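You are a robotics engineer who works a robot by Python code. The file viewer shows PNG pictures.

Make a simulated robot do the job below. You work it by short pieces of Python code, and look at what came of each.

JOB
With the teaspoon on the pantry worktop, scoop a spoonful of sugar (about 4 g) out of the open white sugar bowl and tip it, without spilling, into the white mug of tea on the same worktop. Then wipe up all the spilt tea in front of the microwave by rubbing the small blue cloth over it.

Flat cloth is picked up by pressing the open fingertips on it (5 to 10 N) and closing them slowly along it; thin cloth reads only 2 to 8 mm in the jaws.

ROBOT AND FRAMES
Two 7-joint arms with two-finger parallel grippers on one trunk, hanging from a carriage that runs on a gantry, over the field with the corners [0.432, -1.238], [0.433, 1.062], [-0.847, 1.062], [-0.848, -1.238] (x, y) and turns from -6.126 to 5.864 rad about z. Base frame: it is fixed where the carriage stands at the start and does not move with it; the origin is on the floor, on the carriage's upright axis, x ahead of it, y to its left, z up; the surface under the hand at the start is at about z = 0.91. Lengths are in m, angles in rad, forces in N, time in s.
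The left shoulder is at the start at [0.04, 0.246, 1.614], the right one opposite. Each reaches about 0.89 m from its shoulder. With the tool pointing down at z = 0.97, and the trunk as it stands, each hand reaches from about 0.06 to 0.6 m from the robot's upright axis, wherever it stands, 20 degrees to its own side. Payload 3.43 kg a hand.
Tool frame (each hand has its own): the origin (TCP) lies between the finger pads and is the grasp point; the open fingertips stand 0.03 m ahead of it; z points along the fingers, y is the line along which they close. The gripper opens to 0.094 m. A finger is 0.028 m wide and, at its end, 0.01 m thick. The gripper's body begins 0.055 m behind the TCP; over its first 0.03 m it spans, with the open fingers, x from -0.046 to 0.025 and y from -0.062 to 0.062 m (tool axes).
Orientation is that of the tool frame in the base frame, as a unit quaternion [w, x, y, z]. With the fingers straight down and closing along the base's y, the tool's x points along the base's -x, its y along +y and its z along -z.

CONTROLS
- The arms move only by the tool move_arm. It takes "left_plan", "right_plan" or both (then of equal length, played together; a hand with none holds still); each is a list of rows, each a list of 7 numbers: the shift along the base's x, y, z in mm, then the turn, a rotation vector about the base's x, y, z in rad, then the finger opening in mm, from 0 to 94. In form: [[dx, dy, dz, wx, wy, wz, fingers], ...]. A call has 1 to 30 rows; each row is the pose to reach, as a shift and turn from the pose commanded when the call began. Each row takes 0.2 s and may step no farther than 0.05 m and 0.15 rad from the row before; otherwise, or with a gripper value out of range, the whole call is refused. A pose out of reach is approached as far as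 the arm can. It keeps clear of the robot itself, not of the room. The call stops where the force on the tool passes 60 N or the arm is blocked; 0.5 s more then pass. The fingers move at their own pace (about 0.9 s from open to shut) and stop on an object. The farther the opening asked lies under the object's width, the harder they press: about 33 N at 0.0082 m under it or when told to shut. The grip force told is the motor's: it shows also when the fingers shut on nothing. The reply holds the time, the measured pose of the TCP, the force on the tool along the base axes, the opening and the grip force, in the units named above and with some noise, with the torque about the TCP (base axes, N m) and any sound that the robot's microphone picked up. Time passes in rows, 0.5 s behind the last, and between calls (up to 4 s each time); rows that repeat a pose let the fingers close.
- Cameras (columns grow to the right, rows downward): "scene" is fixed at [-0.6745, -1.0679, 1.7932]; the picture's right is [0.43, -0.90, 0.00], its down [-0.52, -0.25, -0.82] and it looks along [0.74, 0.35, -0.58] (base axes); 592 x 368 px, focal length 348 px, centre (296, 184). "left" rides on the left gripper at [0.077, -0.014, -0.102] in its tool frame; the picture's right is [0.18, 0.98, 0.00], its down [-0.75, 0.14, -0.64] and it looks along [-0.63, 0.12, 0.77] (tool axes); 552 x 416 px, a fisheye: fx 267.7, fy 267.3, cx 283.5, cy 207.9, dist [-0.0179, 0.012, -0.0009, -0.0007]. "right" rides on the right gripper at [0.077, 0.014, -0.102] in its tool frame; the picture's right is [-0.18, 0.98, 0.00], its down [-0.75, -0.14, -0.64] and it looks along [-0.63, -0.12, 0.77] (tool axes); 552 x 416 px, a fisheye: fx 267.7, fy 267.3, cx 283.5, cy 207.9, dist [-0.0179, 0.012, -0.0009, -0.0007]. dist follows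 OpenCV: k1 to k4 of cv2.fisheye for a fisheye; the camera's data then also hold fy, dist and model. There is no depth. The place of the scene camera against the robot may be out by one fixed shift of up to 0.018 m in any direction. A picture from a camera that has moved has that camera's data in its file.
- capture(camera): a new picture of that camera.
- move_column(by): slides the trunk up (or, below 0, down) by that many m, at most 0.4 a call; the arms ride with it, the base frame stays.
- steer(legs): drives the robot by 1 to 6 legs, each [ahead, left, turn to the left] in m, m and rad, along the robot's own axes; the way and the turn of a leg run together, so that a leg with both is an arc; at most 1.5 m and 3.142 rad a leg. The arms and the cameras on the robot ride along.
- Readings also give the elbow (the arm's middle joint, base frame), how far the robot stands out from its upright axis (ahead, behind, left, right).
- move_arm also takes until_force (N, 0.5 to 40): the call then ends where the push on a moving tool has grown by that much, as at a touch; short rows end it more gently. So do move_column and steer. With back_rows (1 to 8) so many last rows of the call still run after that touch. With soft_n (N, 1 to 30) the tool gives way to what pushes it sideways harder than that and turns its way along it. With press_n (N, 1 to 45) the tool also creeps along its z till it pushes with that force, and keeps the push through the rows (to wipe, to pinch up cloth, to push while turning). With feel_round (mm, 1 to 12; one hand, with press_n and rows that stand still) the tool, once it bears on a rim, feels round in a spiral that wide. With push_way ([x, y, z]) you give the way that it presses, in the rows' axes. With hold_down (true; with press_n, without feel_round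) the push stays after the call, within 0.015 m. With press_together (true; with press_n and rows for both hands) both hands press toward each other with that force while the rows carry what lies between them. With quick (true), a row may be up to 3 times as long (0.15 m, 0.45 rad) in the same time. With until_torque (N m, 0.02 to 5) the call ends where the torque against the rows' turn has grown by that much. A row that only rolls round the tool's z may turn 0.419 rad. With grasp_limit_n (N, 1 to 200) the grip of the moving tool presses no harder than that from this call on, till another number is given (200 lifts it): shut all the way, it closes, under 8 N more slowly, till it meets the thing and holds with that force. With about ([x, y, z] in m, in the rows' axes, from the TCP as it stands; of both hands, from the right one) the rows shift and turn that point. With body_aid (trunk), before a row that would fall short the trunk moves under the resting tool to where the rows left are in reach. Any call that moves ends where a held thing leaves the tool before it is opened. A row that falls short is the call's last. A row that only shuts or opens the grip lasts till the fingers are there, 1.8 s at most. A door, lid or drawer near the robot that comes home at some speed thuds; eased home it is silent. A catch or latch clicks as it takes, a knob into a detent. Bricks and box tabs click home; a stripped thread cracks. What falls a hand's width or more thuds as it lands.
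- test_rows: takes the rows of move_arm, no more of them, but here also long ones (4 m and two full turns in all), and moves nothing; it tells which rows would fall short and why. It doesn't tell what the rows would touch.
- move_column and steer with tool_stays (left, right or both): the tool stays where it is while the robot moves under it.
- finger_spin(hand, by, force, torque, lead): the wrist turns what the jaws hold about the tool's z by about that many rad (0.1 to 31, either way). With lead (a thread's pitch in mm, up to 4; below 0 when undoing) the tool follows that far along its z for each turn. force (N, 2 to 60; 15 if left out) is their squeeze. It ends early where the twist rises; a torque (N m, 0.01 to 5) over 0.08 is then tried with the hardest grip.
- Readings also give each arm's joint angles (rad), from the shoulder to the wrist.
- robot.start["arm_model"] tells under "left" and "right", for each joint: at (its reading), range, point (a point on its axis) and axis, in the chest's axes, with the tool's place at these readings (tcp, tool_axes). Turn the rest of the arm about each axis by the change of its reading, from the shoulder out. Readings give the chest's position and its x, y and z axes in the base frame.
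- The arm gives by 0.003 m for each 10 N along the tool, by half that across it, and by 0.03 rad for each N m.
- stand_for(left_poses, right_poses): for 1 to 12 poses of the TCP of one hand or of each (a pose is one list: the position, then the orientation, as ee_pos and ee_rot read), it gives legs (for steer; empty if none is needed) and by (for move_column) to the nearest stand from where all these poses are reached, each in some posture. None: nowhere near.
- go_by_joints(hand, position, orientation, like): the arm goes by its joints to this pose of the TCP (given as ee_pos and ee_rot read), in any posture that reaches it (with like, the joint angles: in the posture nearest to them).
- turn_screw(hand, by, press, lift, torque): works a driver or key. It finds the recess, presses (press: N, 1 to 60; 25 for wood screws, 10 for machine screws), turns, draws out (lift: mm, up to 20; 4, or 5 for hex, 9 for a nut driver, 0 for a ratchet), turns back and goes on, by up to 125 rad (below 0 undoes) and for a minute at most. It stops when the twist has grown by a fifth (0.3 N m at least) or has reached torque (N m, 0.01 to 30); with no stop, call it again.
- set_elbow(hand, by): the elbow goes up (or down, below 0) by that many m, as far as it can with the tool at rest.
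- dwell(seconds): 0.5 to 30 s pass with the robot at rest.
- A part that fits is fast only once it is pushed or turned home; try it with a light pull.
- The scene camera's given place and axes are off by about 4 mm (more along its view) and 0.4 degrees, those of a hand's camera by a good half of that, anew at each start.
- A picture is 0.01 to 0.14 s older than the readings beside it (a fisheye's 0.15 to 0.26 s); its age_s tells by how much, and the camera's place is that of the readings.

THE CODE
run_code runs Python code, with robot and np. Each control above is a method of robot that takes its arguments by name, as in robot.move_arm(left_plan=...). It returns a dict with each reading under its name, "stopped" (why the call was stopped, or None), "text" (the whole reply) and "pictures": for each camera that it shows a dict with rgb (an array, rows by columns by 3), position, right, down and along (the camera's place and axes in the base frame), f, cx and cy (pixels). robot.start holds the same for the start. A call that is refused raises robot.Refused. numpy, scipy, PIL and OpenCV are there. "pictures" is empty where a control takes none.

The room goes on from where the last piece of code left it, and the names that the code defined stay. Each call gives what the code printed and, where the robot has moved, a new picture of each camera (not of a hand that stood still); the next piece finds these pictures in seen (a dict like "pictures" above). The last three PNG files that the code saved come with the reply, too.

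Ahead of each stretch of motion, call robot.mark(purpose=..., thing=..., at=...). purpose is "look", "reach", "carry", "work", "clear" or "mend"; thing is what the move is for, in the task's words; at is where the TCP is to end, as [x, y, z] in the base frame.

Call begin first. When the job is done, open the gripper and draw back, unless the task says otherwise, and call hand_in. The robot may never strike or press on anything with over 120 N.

Request:
begin()

```text
The code runs in /workdir/runs/start0.
time_s: 0.0
left_ee_pos: [0.2469, 0.2047, 1.1747]
left_ee_rot: [0.001, 0.0, 1.0, -0.001]
left_force: [-0.2, -0.1, -0.4]
left_moment: [0.0, -0.02, -0.01]
left_finger_gap: 0.094
left_finger_force: 0.1
left_joint angles: [-0.532, 0.096, -0.166, 2.356, -0.01, -1.815, 0.201]
left_elbow: [-0.1034, 0.271, 1.3093]
right_ee_pos: [0.5234, -0.4299, 1.1153]
right_ee_rot: [0.0, -0.001, 1.0, -0.001]
right_force: [-0.6, 0.4, 0.4]
right_moment: [0.03, 0.02, -0.02]
right_finger_gap: 0.094
right_finger_force: 0.0
right_joint angles: [0.361, 0.136, 0.389, 1.257, -0.236, -1.644, -0.175]
right_elbow: [0.1841, -0.3061, 1.3138]
trunk travel left (down, up): [-0.767, 0.014]
robot x, y, heading: [0.0006, 0.0006, 0.002]
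stands out: [0.569, 0.174, 0.331, 0.492]
chest position: [0.0004, -0.0001, 1.6141]
chest axes: [[1.0, 0.0, 0.0], [0.0, 1.0, 0.0], [0.0, 0.0, 1.0]]
at 0 s; pictures: scene, right, left
```

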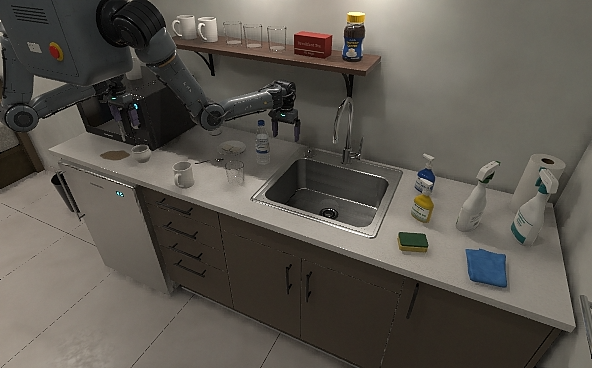

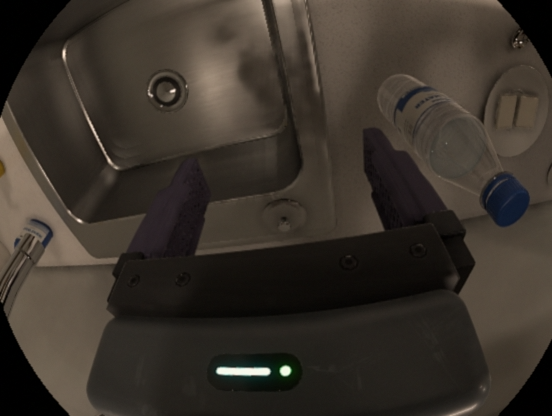

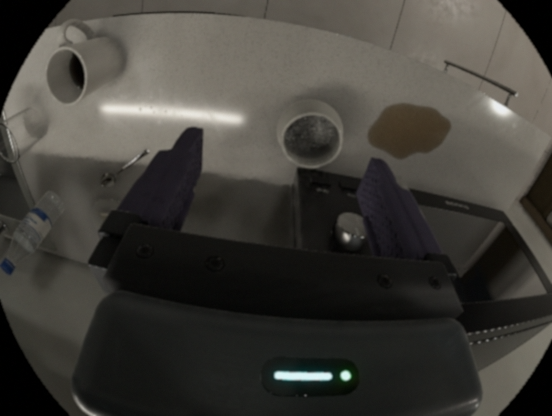

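```python
from PIL import Image
import cv2
print(robot.start.keys())
P0=robot.start['pictures']
for k,p in P0.items():
    print(k,{a:b for a,b in p.items() if a!='rgb'})
print(robot.start['arm_model'])
def crop(p,box,s,name,gain=1.0):
    im=p['rgb'] if isinstance(p,dict) else p
    x0,y0,x1,y1=box
    c=np.clip(np.asarray(im)[y0:y1,x0:x1].astype(float)*gain,0,255).astype(np.uint8)
    c=cv2.resize(c,None,fx=s,fy=s,interpolation=cv2.INTER_CUBIC)
    Image.fromarray(c).save(name)
def avg(cam,n=8):
    ps=[robot.capture(camera=cam)['pictures'][cam] for i in range(n)]
    p=dict(ps[-1]); p['rgb']=np.mean([np.asarray(q['rgb']).astype(float) for q in ps],axis=0)
    for k in ['position','right','down','along']:
        p[k]=np.mean([q[k] for q in ps],axis=0)
    return p
S0=avg('scene');L0=avg('left');R0=avg('right')
crop(S0,(80,100,300,220),6,'a.png',1.3)
crop(L0,(0,0,552,300),2.5,'b.png',1.4)
crop(R0,(276,0,552,250),4,'c.png',1.7)
```

```text
dict_keys(['stopped', 'text', 'time_s', 'left_ee_pos', 'left_ee_rot', 'left_force', 'left_moment', 'left_finger_gap', 'left_finger_force', 'left_joint angles', 'left_elbow', 'right_ee_pos', 'right_ee_rot', 'right_force', 'right_moment', 'right_finger_gap', 'right_finger_force', 'right_joint angles', 'right_elbow', 'trunk travel left (down, up)', 'robot x, y, heading', 'stands out', 'chest position', 'chest axes', 'pictures', 'arm_model'])
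scene {'position': array([-0.6745, -1.0679,  1.7932]), 'right': array([ 0.4264, -0.9045,  0.    ]), 'down': array([-0.5226, -0.2464, -0.8162]), 'along': array([ 0.7383,  0.348 , -0.5778]), 'f': 348.5, 'cx': 296.0, 'cy': 184.0, 'age_s': 0.032}
right {'position': array([ 0.4468, -0.4165,  1.2194]), 'right': array([ 1.822e-01,  9.833e-01, -5.000e-04]), 'down': array([ 0.7537, -0.1394,  0.6422]), 'along': array([ 0.6314, -0.1174, -0.7665]), 'f': 267.7, 'cx': 283.5, 'cy': 207.9, 'fy': 267.3, 'dist': array([-0.0179,  0.012 , -0.0009, -0.0007]), 'model': 'fisheye', 'age_s': 0.196}
left {'position': array([0.1686, 0.1912, 1.2767]), 'right': array([-1.831e-01,  9.831e-01, -9.000e-04]), 'down': array([0.7536, 0.141 , 0.642 ]), 'along': array([ 0.6313,  0.1168, -0.7667]), 'f': 267.7, 'cx': 283.5, 'cy': 207.9, 'fy': 267.3, 'dist': array([-0.0179,  0.012 , -0.0009, -0.0007]), 'model': 'fisheye', 'age_s': 0.184}
{'left': {'at': [-0.5318, 0.09529, -0.16493, 2.3555, -0.00977, -1.81602, 0.20001], 'range': [[-1.15192, 2.96706], [-0.40143, 2.56563], [-2.56563, 2.56563], [0.03491, 2.51327], [-1.46608, 1.46608], [-2.00713, 2.00713], [-3.00197, 3.00197]], 'point': [[0.04, 0.1732, 0.0], [0.04, 0.2462, 0.0], [-0.0113, 0.2559, -0.0872], [-0.1047, 0.2733, -0.3067], [0.1724, 0.22, -0.2684], [0.2467, 0.205, -0.2494], [0.2467, 0.205, -0.3044]], 'axis': [[0.0, -1.0, 0.0], [0.8619, 0.0, -0.5072], [0.5049, -0.0952, 0.8579], [-0.1892, -0.9819, 0.0023], [-0.2379, 0.0481, 0.9701], [-0.1985, -0.9801, 0.0], [0.0001, 0.0, 1.0]], 'slides': [False, False, False, False, False, False, False], 'tcp': [0.2467, 0.205, -0.4394], 'tool_axes': [[-1.0, -0.0001, 0.0001], [-0.0001, 1.0, 0.0], [-0.0001, 0.0, -1.0]]}, 'right': {'at': [0.36076, 0.13526, 0.38834, 1.25734, -0.23579, -1.64323, -0.17453], 'range': [[-1.15192, 2.96706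], [-0.40143, 2.56563], [-2.56563, 2.56563], [0.03491, 2.51327], [-1.46608, 1.46608], [-2.00713, 2.00713], [-3.00197, 3.00197]], 'point': [[0.04, -0.1732, 0.0], [0.04, -0.2462, 0.0], [0.0756, -0.2599, -0.0942], [0.185, -0.3036, -0.3024], [0.4461, -0.4168, -0.3136], [0.5229, -0.4303, -0.308], [0.5228, -0.4303, -0.363]], 'axis': [[0.0, -1.0, 0.0], [-0.9356, 0.0, -0.353], [0.3498, -0.1349, -0.9271], [-0.3984, -0.9171, -0.0169], [0.0713, -0.0126, -0.9974], [-0.1737, -0.9848, 0.0], [0.0, 0.0, -1.0]], 'slides': [False, False, False, False, False, False, False], 'tcp': [0.5228, -0.4303, -0.498], 'tool_axes': [[-1.0, 0.0, 0.0], [0.0, 1.0, 0.0], [0.0, 0.0, -1.0]]}}
at 0 s; pictures: a.png, b.png, c.png
```

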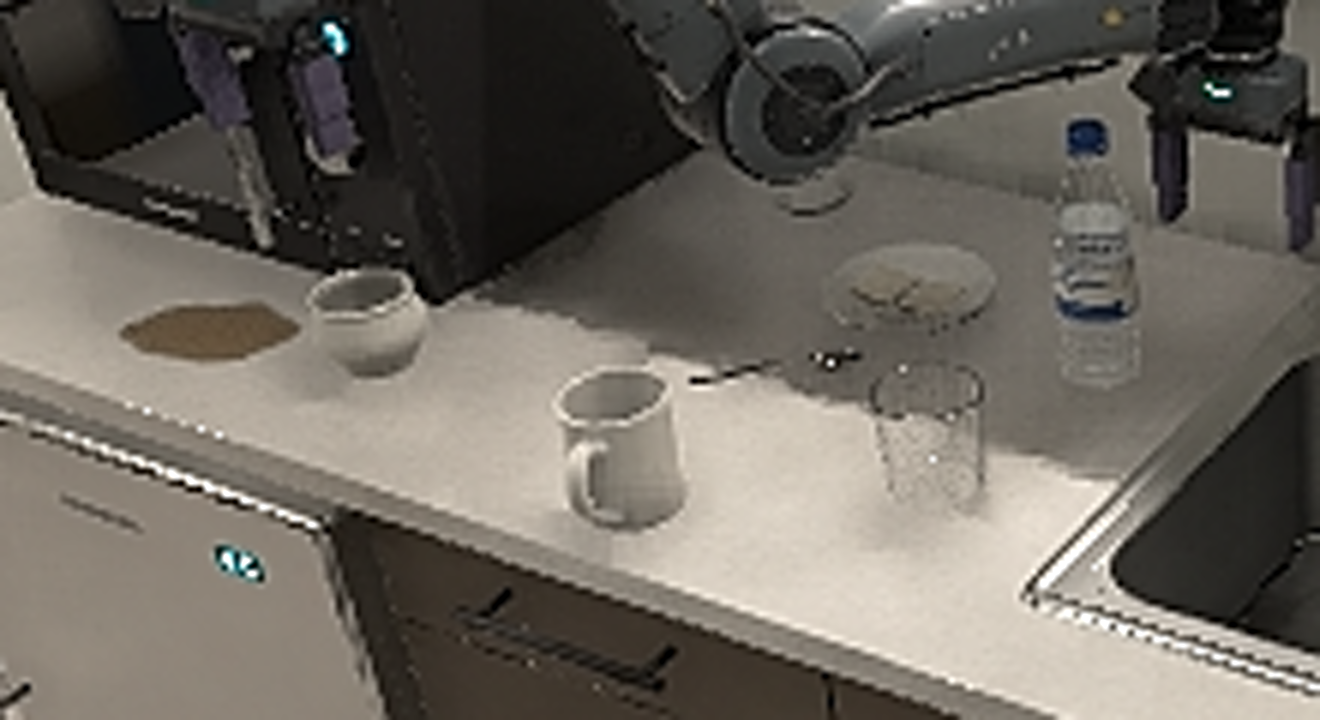

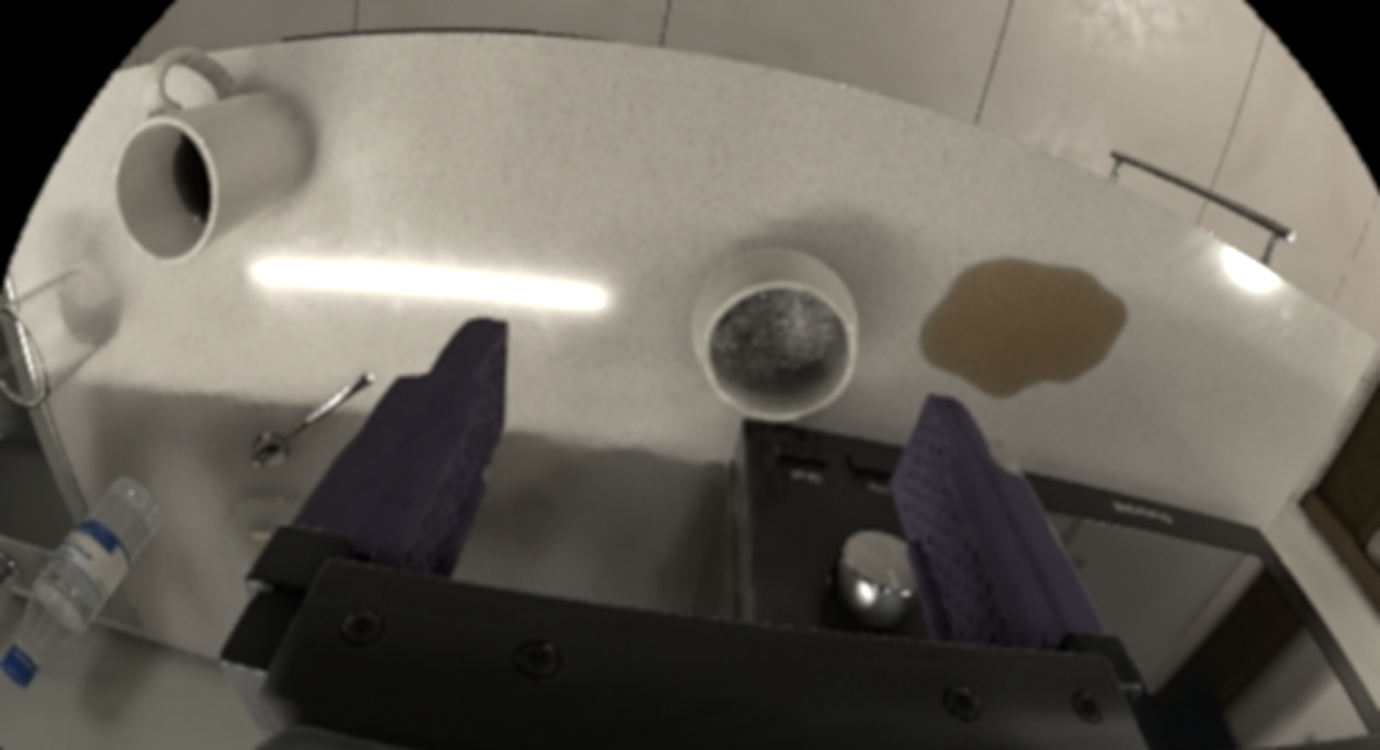

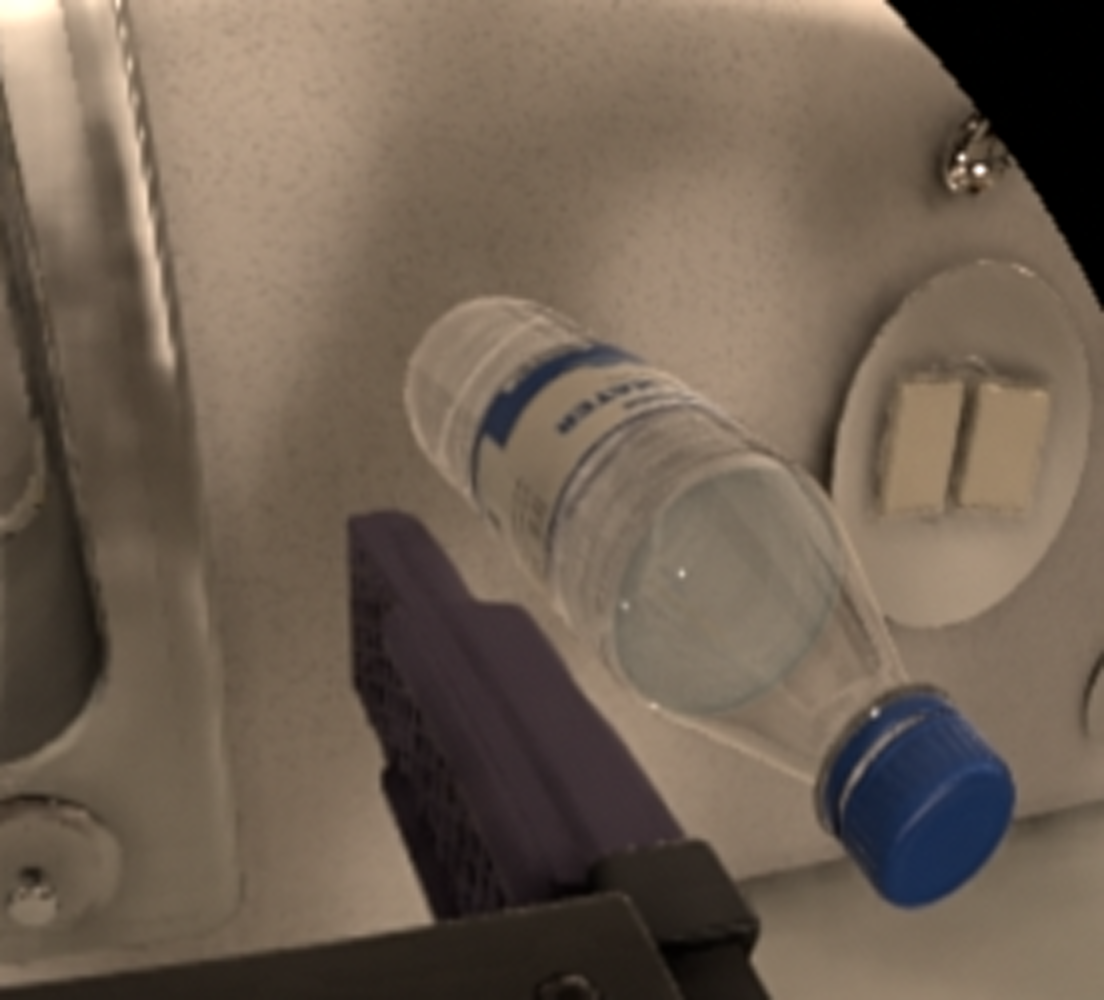

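```python
from scipy.spatial.transform import Rotation as Rot
from scipy.optimize import least_squares
np.set_printoptions(precision=4,suppress=True,linewidth=150)
def camR(p):
    M=np.array([p['right'],p['down'],p['along']],float).T
    u,s,vt=np.linalg.svd(M); return u@vt
def proj(p,X):
    X=np.asarray(X,float); c=(X-p['position'])@camR(p)
    if p.get('model')=='fisheye':
        r=np.hypot(c[...,0],c[...,1]); th=np.arctan2(r,c[...,2]); k=p['dist']
        td=th*(1+k[0]*th**2+k[1]*th**4+k[2]*th**6+k[3]*th**8)
        s=td/np.maximum(r,1e-12)
        return np.stack([p['cx']+p['f']*c[...,0]*s,p['cy']+p['fy']*c[...,1]*s],-1)
    return np.stack([p['cx']+p['f']*c[...,0]/c[...,2],p['cy']+p['f']*c[...,1]/c[...,2]],-1)
def ray(p,uv):
    u,v=uv
    if p.get('model')=='fisheye':
        x=(u-p['cx'])/p['f'];y=(v-p['cy'])/p['fy'];td=np.hypot(x,y);th=td;k=p['dist']
        for i in range(20): th=td/(1+k[0]*th**2+k[1]*th**4+k[2]*th**6+k[3]*th**8)
        d=np.array([x/td*np.sin(th),y/td*np.sin(th),np.cos(th)])
    else:
        d=np.array([(u-p['cx'])/p['f'],(v-p['cy'])/p['f'],1]);d/=np.linalg.norm(d)
    return camR(p)@d
def onz(p,uv,z):
    d=ray(p,uv);return p['position']+d*(z-p['position'][2])/d[2]
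def tri(*obs):
    A=np.zeros((3,3));b=np.zeros(3)
    for p,uv in obs:
        d=ray(p,uv);M=np.eye(3)-np.outer(d,d);A+=M;b+=M@p['position']
    X=np.linalg.solve(A,b)
    return X,[np.round(proj(p,X)-uv,1) for p,uv in obs]
def ortho(p,xr,yr,z,res,name=None,gain=1.3,grid=0.05):
    # up = +x, left = +y
    xs=np.arange(xr[1],xr[0],-res);ys=np.arange(yr[1],yr[0],-res)
    X,Y=np.meshgrid(xs,ys,indexing='ij')
    uv=proj(p,np.stack([X,Y,np.full_like(X,z)],-1)).astype(np.float32)
    im=cv2.remap(np.asarray(p['rgb']).astype(np.float32),uv[...,0],uv[...,1],cv2.INTER_CUBIC)
    im=np.clip(im*gain,0,255).astype(np.uint8).copy()
    if grid:
        ov=im.copy()
        for x in np.arange(np.ceil(xr[0]/grid)*grid,xr[1],grid):
            r=int(round((xr[1]-x)/res));cv2.line(ov,(0,r),(im.shape[1],r),(0,255,255),1);cv2.putText(im,'%.2f'%x,(2,r-2),0,0.4,(255,255,0),1);cv2.putText(ov,'%.2f'%x,(2,r-2),0,0.4,(255,255,0),1)
        for y in np.arange(np.ceil(yr[0]/grid)*grid,yr[1],grid):
            c=int(round((yr[1]-y)/res));cv2.line(ov,(c,0),(c,im.shape[0]),(0,255,255),1);cv2.putText(im,'%.2f'%y,(c+2,12),0,0.4,(255,255,0),1);cv2.putText(ov,'%.2f'%y,(c+2,12),0,0.4,(255,255,0),1)
        im=cv2.addWeighted(im,0.7,ov,0.3,0)
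    if name: Image.fromarray(im).save(name)
    return im
def uc(box,s,u,v): return np.array([box[0]+(u+.5)/s-.5,box[1]+(v+.5)/s-.5])
ortho(L0,(0.1,0.65),(-0.35,0.55),0.91,0.0007,'a.png')
ortho(S0,(0.05,0.85),(-1.45,0.65),0.91,0.0014,'b.png',grid=0.1)
sb=(80,100);lb=(0,0);rb=(276,0)
print('spoon end',tri((S0,uc(sb,6,690,382)),(L0,uc(lb,2.5,372,376))))
print('spoon bowl',tri((S0,uc(sb,6,835,357)),(L0,uc(lb,2.5,270,449)),(R0,uc(rb,4,972,162))))
print('cap',tri((S0,uc(sb,6,1087,128)),(L0,uc(lb,2.5,16,672)),(R0,uc(rb,4,950,838))))
print('mw corner',tri((S0,uc(sb,6,440,305)),(L0,uc(lb,2.5,745,422))))
print('bowl rim',tri((S0,uc(sb,6,361,293)),(L0,uc(lb,2.5,778,351))))
print('mug rim',tri((S0,uc(sb,6,614,396)),(L0,uc(lb,2.5,166,188))))
crop(L0,(260,85,360,185),10,'c.png',1.6)
```

```text
spoon end (array([ 0.4072, -0.0097,  0.8952]), [array([-1.1,  1.5]), array([-2.1,  4.7])])
spoon bowl (array([ 0.4674, -0.1035,  0.9143]), [array([-2.4,  0.7]), array([-2.7,  3.2]), array([-4.3,  2.1])])
cap (array([ 0.5562, -0.2995,  1.1211]), [array([-2.7, -0.2]), array([-1.4,  1.3]), array([-16.6,   3.6])])
mw corner (array([0.4008, 0.2512, 0.9054]), [array([-1.9,  1.5]), array([-4. ,  6.1])])
bowl rim (array([0.3238, 0.2482, 0.9578]), [array([-2.6,  1.5]), array([-6.4,  7.9])])
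mug rim (array([ 0.2459, -0.0883,  0.9934]), [array([-2. ,  2.1]), array([-4.1,  8.1])])
at 0 s; pictures: a.png, b.png, c.png
```

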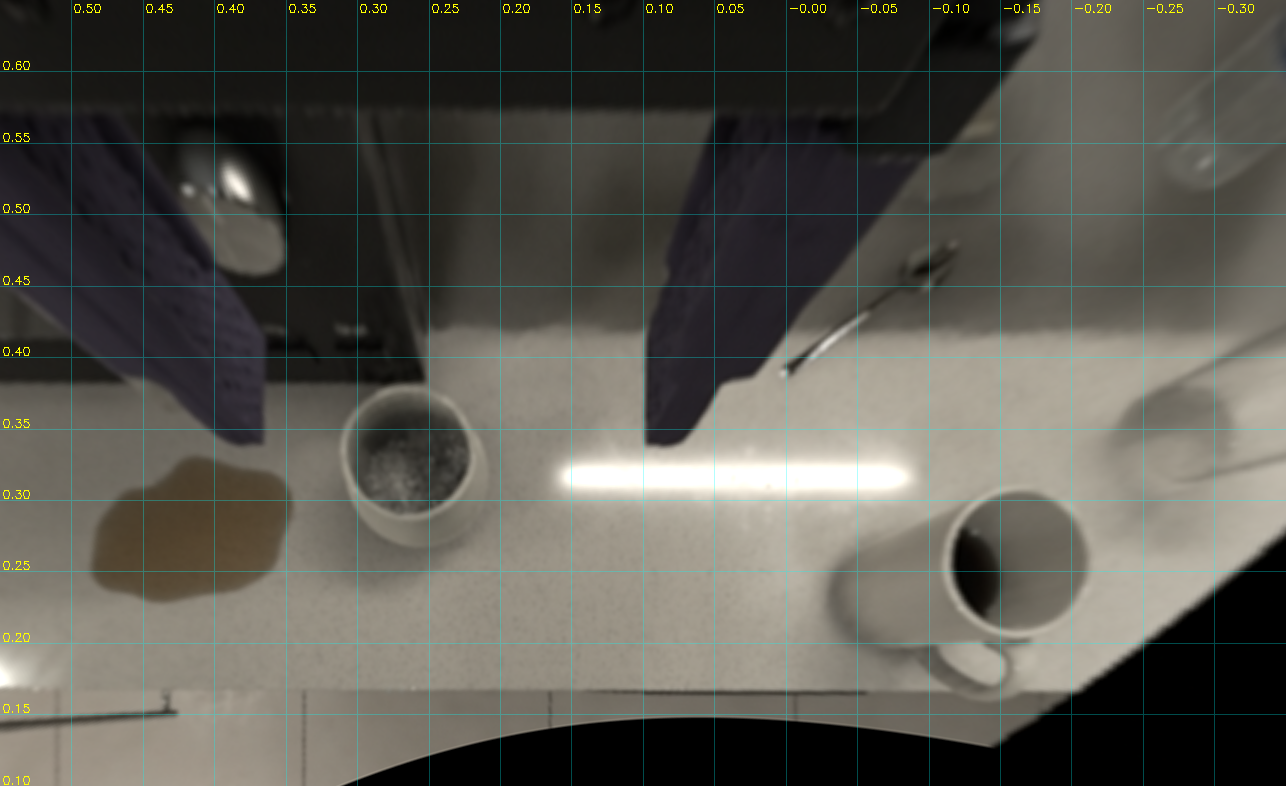

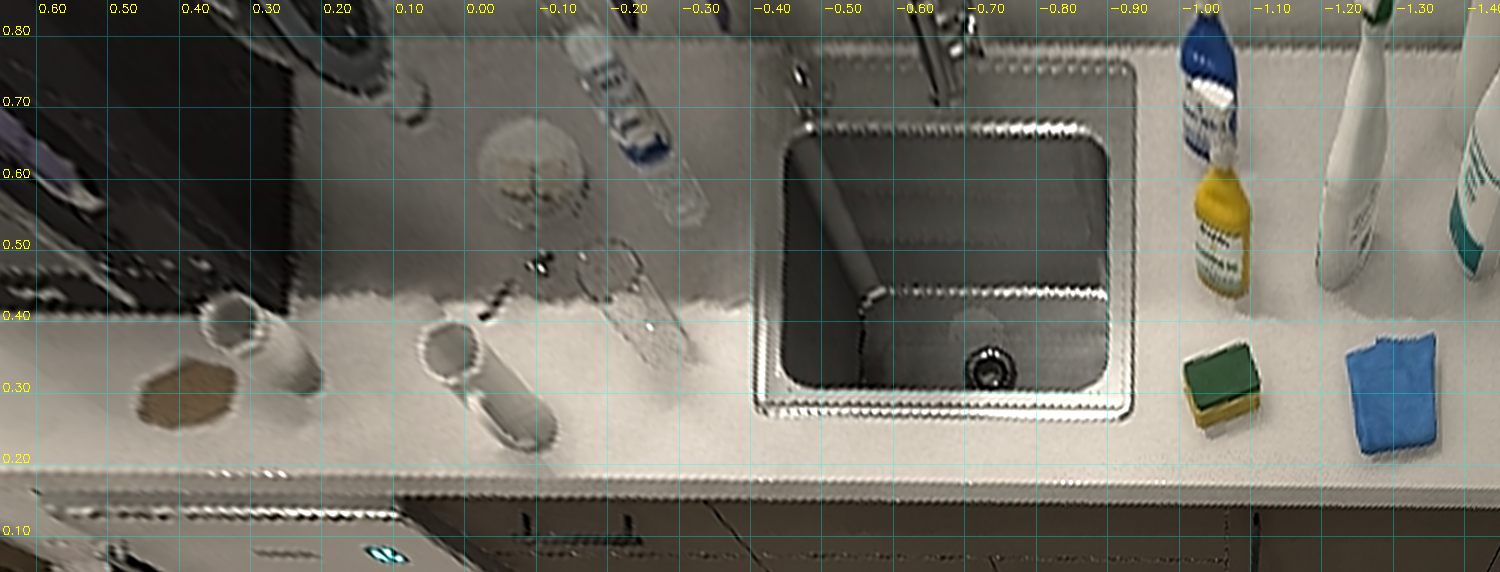

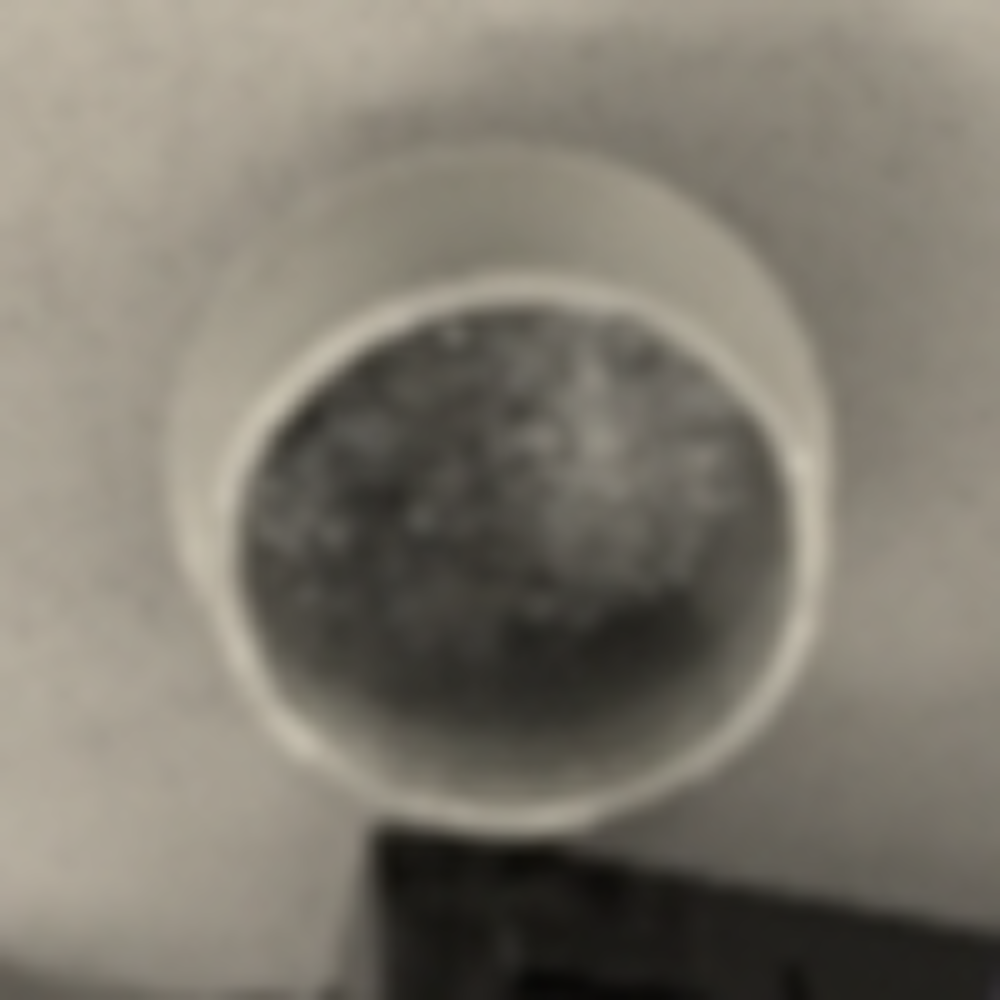

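```python
def Rq(q): return Rot.from_quat([q[1],q[2],q[3],q[0]]).as_matrix()
def qR(R): 
    q=Rot.from_matrix(R).as_quat(); return [q[3],q[0],q[1],q[2]]
st=robot.start
def planeview(p,O,U,V,ur,vr,res,gain=2,grid=0.01):
    us=np.arange(ur[0],ur[1],res);vs=np.arange(vr[0],vr[1],res)
    A,B=np.meshgrid(us,vs)
    X=np.array(O)+A[...,None]*np.array(U)+B[...,None]*np.array(V)
    uv=proj(p,X).astype(np.float32)
    im=cv2.remap(np.asarray(p['rgb']).astype(np.float32),uv[...,0],uv[...,1],cv2.INTER_CUBIC)
    im=np.clip(im*gain,0,255).astype(np.uint8).copy();ov=im.copy()
    if grid:
        for u in np.arange(np.ceil(ur[0]/grid)*grid,ur[1],grid):
            c=int(round((u-ur[0])/res));cv2.line(ov,(c,0),(c,im.shape[0]),(0,255,255),1)
            for q in (im,ov): cv2.putText(q,'%d'%round(u*1000),(c+2,12),0,0.4,(255,255,0),1)
        for v in np.arange(np.ceil(vr[0]/grid)*grid,vr[1],grid):
            r=int(round((v-vr[0])/res));cv2.line(ov,(0,r),(im.shape[1],r),(0,255,255),1)
            for q in (im,ov): cv2.putText(q,'%d'%round(v*1000),(2,r-2),0,0.4,(255,255,0),1)
    return cv2.addWeighted(im,0.8,ov,0.2,0)
ims=[]
for p,h,s in [(R0,'right',1),(R0,'right',-1),(L0,'left',1),(L0,'left',-1)]:
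    R=Rq(st[h+'_ee_rot']);O=np.array(st[h+'_ee_pos'])+s*0.047*R[:,1]
    ims.append(planeview(p,O,R[:,0],R[:,2],(-0.035,0.035),(-0.06,0.05),0.0002,3))
Image.fromarray(np.hstack(ims)).save('a.png')
crop(L0,(90,135,165,200),14,'b.png',1.5)
crop(S0,(0,0,300,230),4,'c.png',1.6)
```

```text
at 0 s; pictures: a.png, b.png, c.png
```

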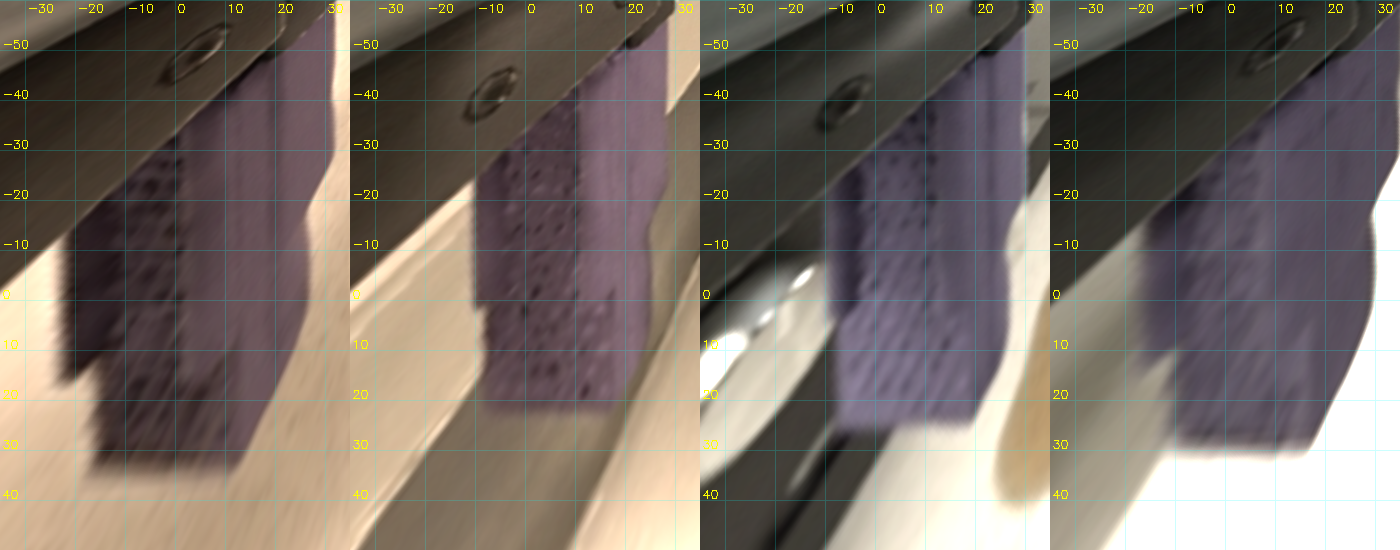

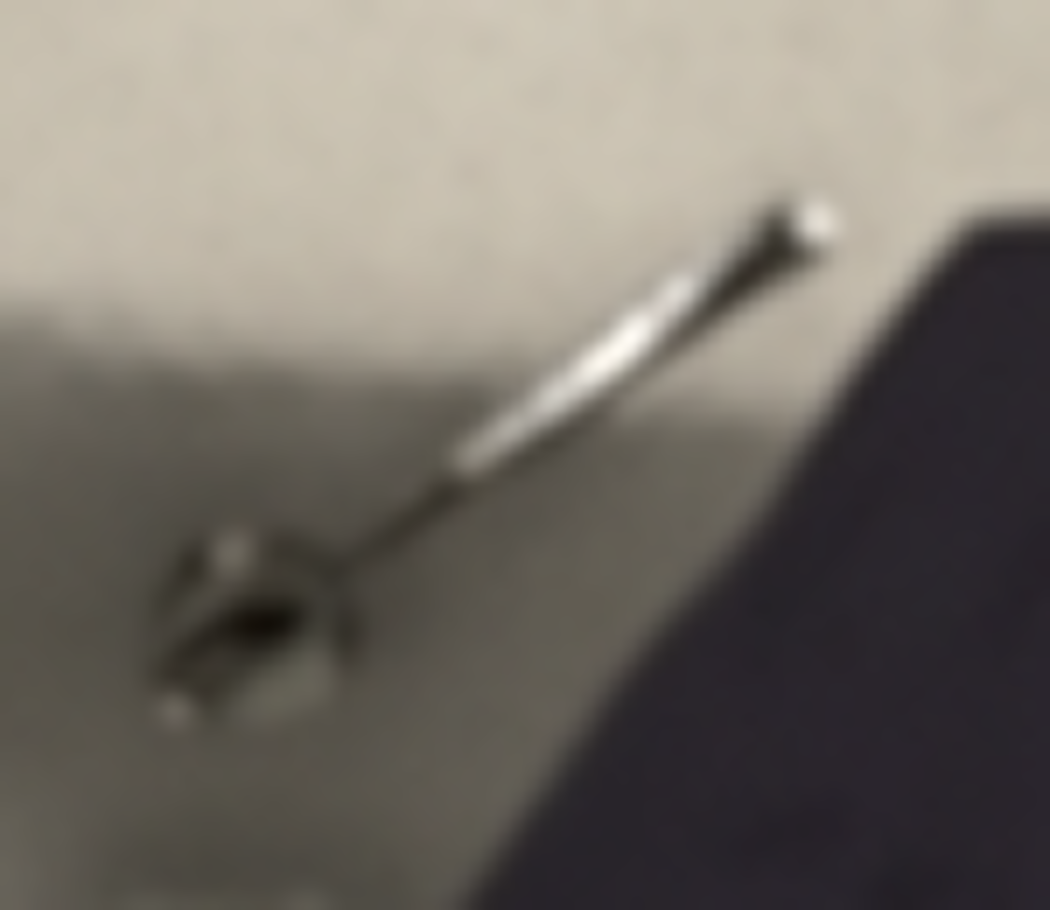

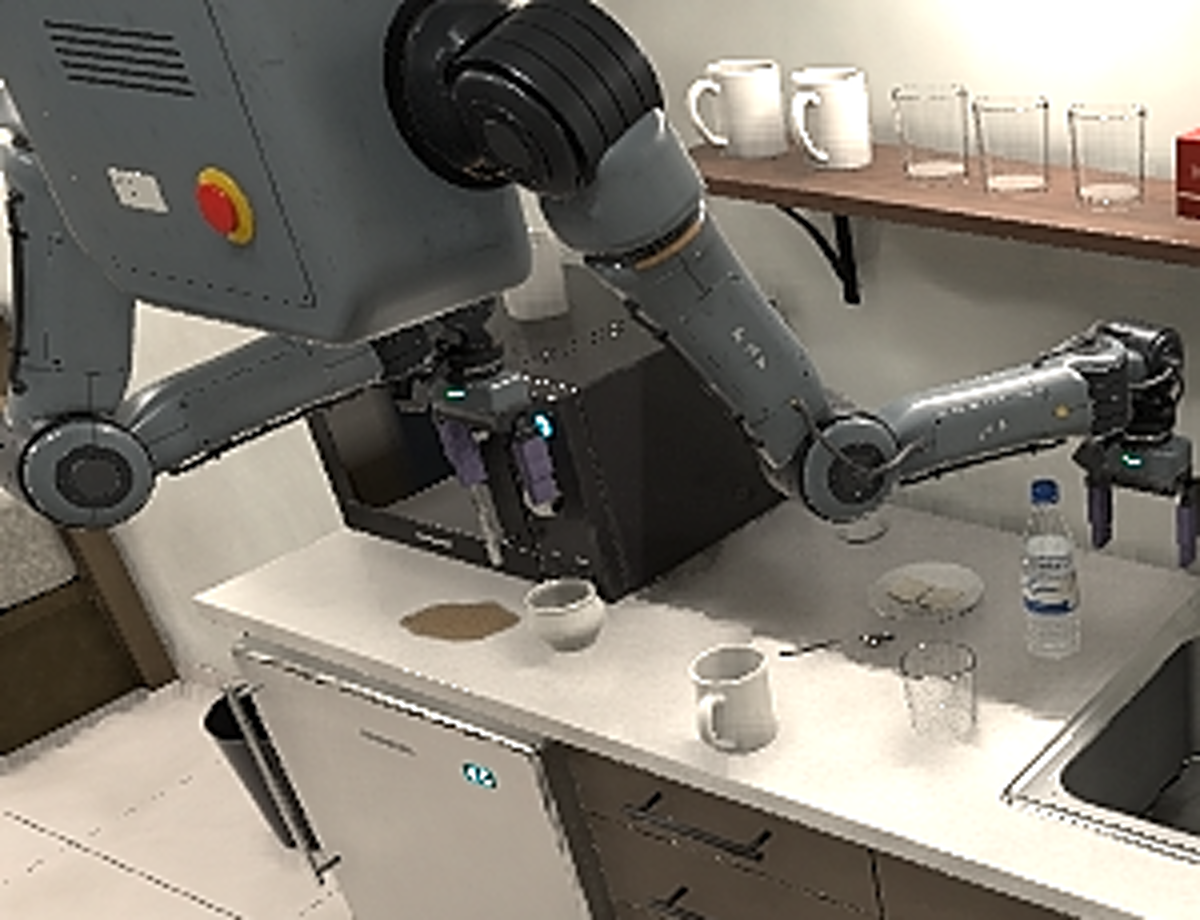

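```python
RD=np.diag([-1.,1,-1])
def Rz(a): return Rot.from_euler('z',a,degrees=True).as_matrix()
def Ry(a): return Rot.from_euler('y',a,degrees=True).as_matrix()
def Rx(a): return Rot.from_euler('x',a,degrees=True).as_matrix()
def RT(yaw,tilt): return Rz(yaw)@Ry(-tilt)@RD
CMD={'left':[np.array([0.2469,0.2049,1.1747]),RD.copy(),94.],'right':[np.array([0.5232,-0.4301,1.1157]),RD.copy(),94.]}
def rows(h,poses):
    p0,R0_,g=CMD[h]
    return [[float(x) for x in [*((np.array(p)-p0)*1000),*Rot.from_matrix(R@R0_.T).as_rotvec(),g]] for p,R,g in poses]
def seg(a,b,n,ease=True):
    out=[];rv=Rot.from_matrix(b[1]@a[1].T).as_rotvec()
    for i in range(1,n+1):
        t=i/n
        if ease: t=0.35*t+0.65*(3*t*t-2*t**3)
        out.append([np.array(a[0])+(np.array(b[0])-a[0])*t,Rot.from_rotvec(rv*t).as_matrix()@a[1],a[2]+(b[2]-a[2])*t])
    return out
LAST=None
def show(r):
    print('stopped:',r['stopped'],'t',r['time_s'],'base',r['robot x, y, heading'],'chest',r['chest position'])
    for h in ['left','right']:
        print(h,'pos',r[h+'_ee_pos'],'err mm',np.round((np.array(r[h+'_ee_pos'])-CMD[h][0])*1000,1),'rot err deg',np.round(np.degrees(Rot.from_matrix(Rq(r[h+'_ee_rot'])@CMD[h][1].T).as_rotvec()),1),'F',r[h+'_force'],'M',r[h+'_moment'],'gap',r[h+'_finger_gap'],r[h+'_finger_force'],'\n   q',r[h+'_joint angles'],'elbow',r[h+'_elbow'])
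    std=('time_s','left_','right_','trunk travel','robot x','stands out','chest')
    for l in r['text'].split('\n'):
        if not l.startswith(std) or 'mean' in l: print('  |',l)
def go(left=None,right=None,**kw):
    global LAST
    a={}
    if left is not None: a['left_plan']=rows('left',left)
    if right is not None: a['right_plan']=rows('right',right)
    r=robot.move_arm(**a,**kw);LAST=r
    for h,pl in (('left',left),('right',right)):
        if pl is not None: CMD[h]=[np.array(pl[-1][0]),pl[-1][1],pl[-1][2]]
    show(r)
    if r['stopped']:
        for h,pl in (('left',left),('right',right)):
            if pl is not None: CMD[h]=[np.array(r[h+'_ee_pos']),Rq(r[h+'_ee_rot']),pl[-1][2]]
    return r
def test(left=None,right=None):
    a={}
    if left is not None: a['left_plan']=rows('left',left)
    if right is not None: a['right_plan']=rows('right',right)
    print(robot.test_rows(**a)['text'])
CAMT={}
for h,p in (('left',L0),('right',R0)):
    R=Rq(st[h+'_ee_rot']);CAMT[h]=(np.array([0.077,-0.014 if h=='left' else 0.014,-0.102]),RD.T@camR(p))
    print(RD.T@(p['position']-CMD[h][0]))
def vcam(h,pos,R):
    p={k:v for k,v in L0.items() if k!='rgb'};M=R@CAMT[h][1]
    p.update(position=np.array(pos)+R@CAMT[h][0],right=M[:,0],down=M[:,1],along=M[:,2]);return p
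# scene camera offset from shared points
obs=[((690,382),(372,376),0.912),((440,305),(745,422),None),((361,293),(778,351),None),((614,396),(166,188),None),((210,332),(1020,326),0.91),((1087,128),(16,672),None)]
def res(x):
    S=dict(S0);S['position']=S0['position']+x[:3];M=Rot.from_rotvec(x[3:6]).as_matrix()@camR(S0);S.update(right=M[:,0],down=M[:,1],along=M[:,2])
    o=list(x[:3]/0.011)+list(x[3:6]/0.006)
    for i,(a,b,z) in enumerate(obs):
        X=x[6+3*i:9+3*i]
        o+=list((proj(S,X)-uc(sb,6,*a))/0.5)+list((proj(L0,X)-uc(lb,2.5,*b))/1.0)
        if z: o.append((X[2]-z)/0.002)
    res.S=S
    return o
x0=np.r_[np.zeros(6),np.ravel([tri((S0,uc(sb,6,*a)),(L0,uc(lb,2.5,*b)))[0] for a,b,z in obs])]
s=least_squares(res,x0);res(s.x);S0c=res.S;print(s.x[:6],s.cost);print(s.x[6:].reshape(-1,3))
mid=[np.array([0.305,0.115,1.09]),RT(-20,10),70.]
pre=[np.array([0.376,0.018,1.0]),RT(-53,30),50.]
print(proj(vcam('left',*mid[:2]),[[0.305,0.252,0.97],[0.235,-0.07,1.0],[0.43,-0.06,0.91]]))
print(proj(vcam('left',*pre[:2]),[[0.387,0.003,0.91],[0.478,-0.118,0.91]]))
test(left=seg(CMD['left'],mid,5)+seg(mid,pre,7))
```

```text
[ 0.0783 -0.0137 -0.102 ]
[ 0.0764  0.0136 -0.1037]
[-0.0118  0.016  -0.0006  0.0014 -0.0001  0.0059] 3.700313905787901
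[[ 0.3875  0.0032  0.9109]
 [ 0.3769  0.252   0.924 ]
 [ 0.3046  0.251   0.9717]
 [ 0.2339 -0.0716  1.0013]
 [ 0.2772  0.4101  0.9102]
 [ 0.5464 -0.2854  1.1207]]
[[442.5256  83.7234]
 [ 65.7469  90.1099]
 [182.2711 174.5348]]
[[290.3962  90.7421]
 [267.4278 180.1977]]
every row is in reach
at 0 s; pictures: scene
```

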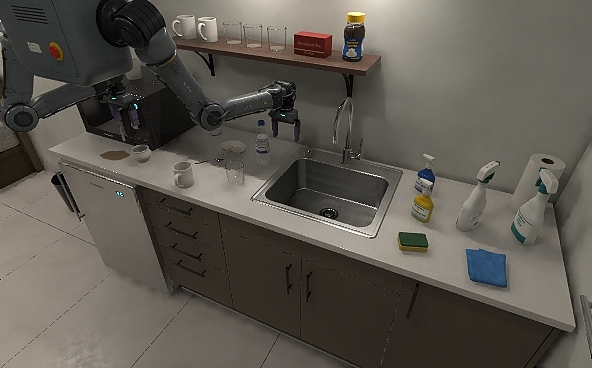

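```python
robot.mark(purpose='reach',thing='teaspoon',at=[0.397,-0.01,0.942])
mid=[np.array([0.30,0.13,1.10]),RT(-15,8),75.]
r=go(left=seg(CMD['left'],mid,5))
def snap(cam,n=8):
    p=avg(cam,n)
    if cam!='scene':
        v=vcam(cam,CMD[cam][0],CMD[cam][1]);print(cam,'cam reading - cmd',(p['position']-v['position'])*1000,np.degrees(Rot.from_matrix(camR(p)@camR(v).T).as_rotvec()))
    return p
L1=snap('left')
crop(L1,(0,0,552,300),2.5,'a.png',1.4)
u=proj(L1,[0.305,0.251,0.96]).astype(int)
crop(L1,(u[0]-60,u[1]-60,u[0]+60,u[1]+60),8,'b.png',1.7);print(u-60)
ortho(L1,(0.34,0.52),(-0.16,0.05),0.912,0.0002,'c.png',grid=0.02)
```

```text
stopped: None t 1.5 base [0.0006, 0.0006, 0.002] chest [0.0003, -0.0001, 1.6141]
left pos [0.2993, 0.1294, 1.0986] err mm [-0.7 -0.6 -1.4] rot err deg [0.  0.1 0. ] F [-1.4, -0.4, -0.6] M [-0.02, 0.02, 0.03] gap 0.0748 0.0 
   q [-0.353, 0.195, -0.405, 2.051, -0.101, -1.513, 0.29] elbow [-0.0489, 0.3015, 1.2902]
right pos [0.5233, -0.4299, 1.1152] err mm [ 0.1  0.2 -0.5] rot err deg [-0.1  0.   0.1] F [-0.3, -0.3, 0.4] M [-0.03, 0.01, -0.01] gap 0.094 0.0 
   q [0.361, 0.136, 0.387, 1.257, -0.236, -1.642, -0.175] elbow [0.1855, -0.3062, 1.3137]
  | left joints allow a turn about the tool's z of: [4.189, -3.84]
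left cam reading - cmd [-0.6121 -0.1863  0.809 ] [0.0233 0.0574 0.1085]
[353  33]
at 2 s; pictures: scene, left, a.png, b.png, c.png
```

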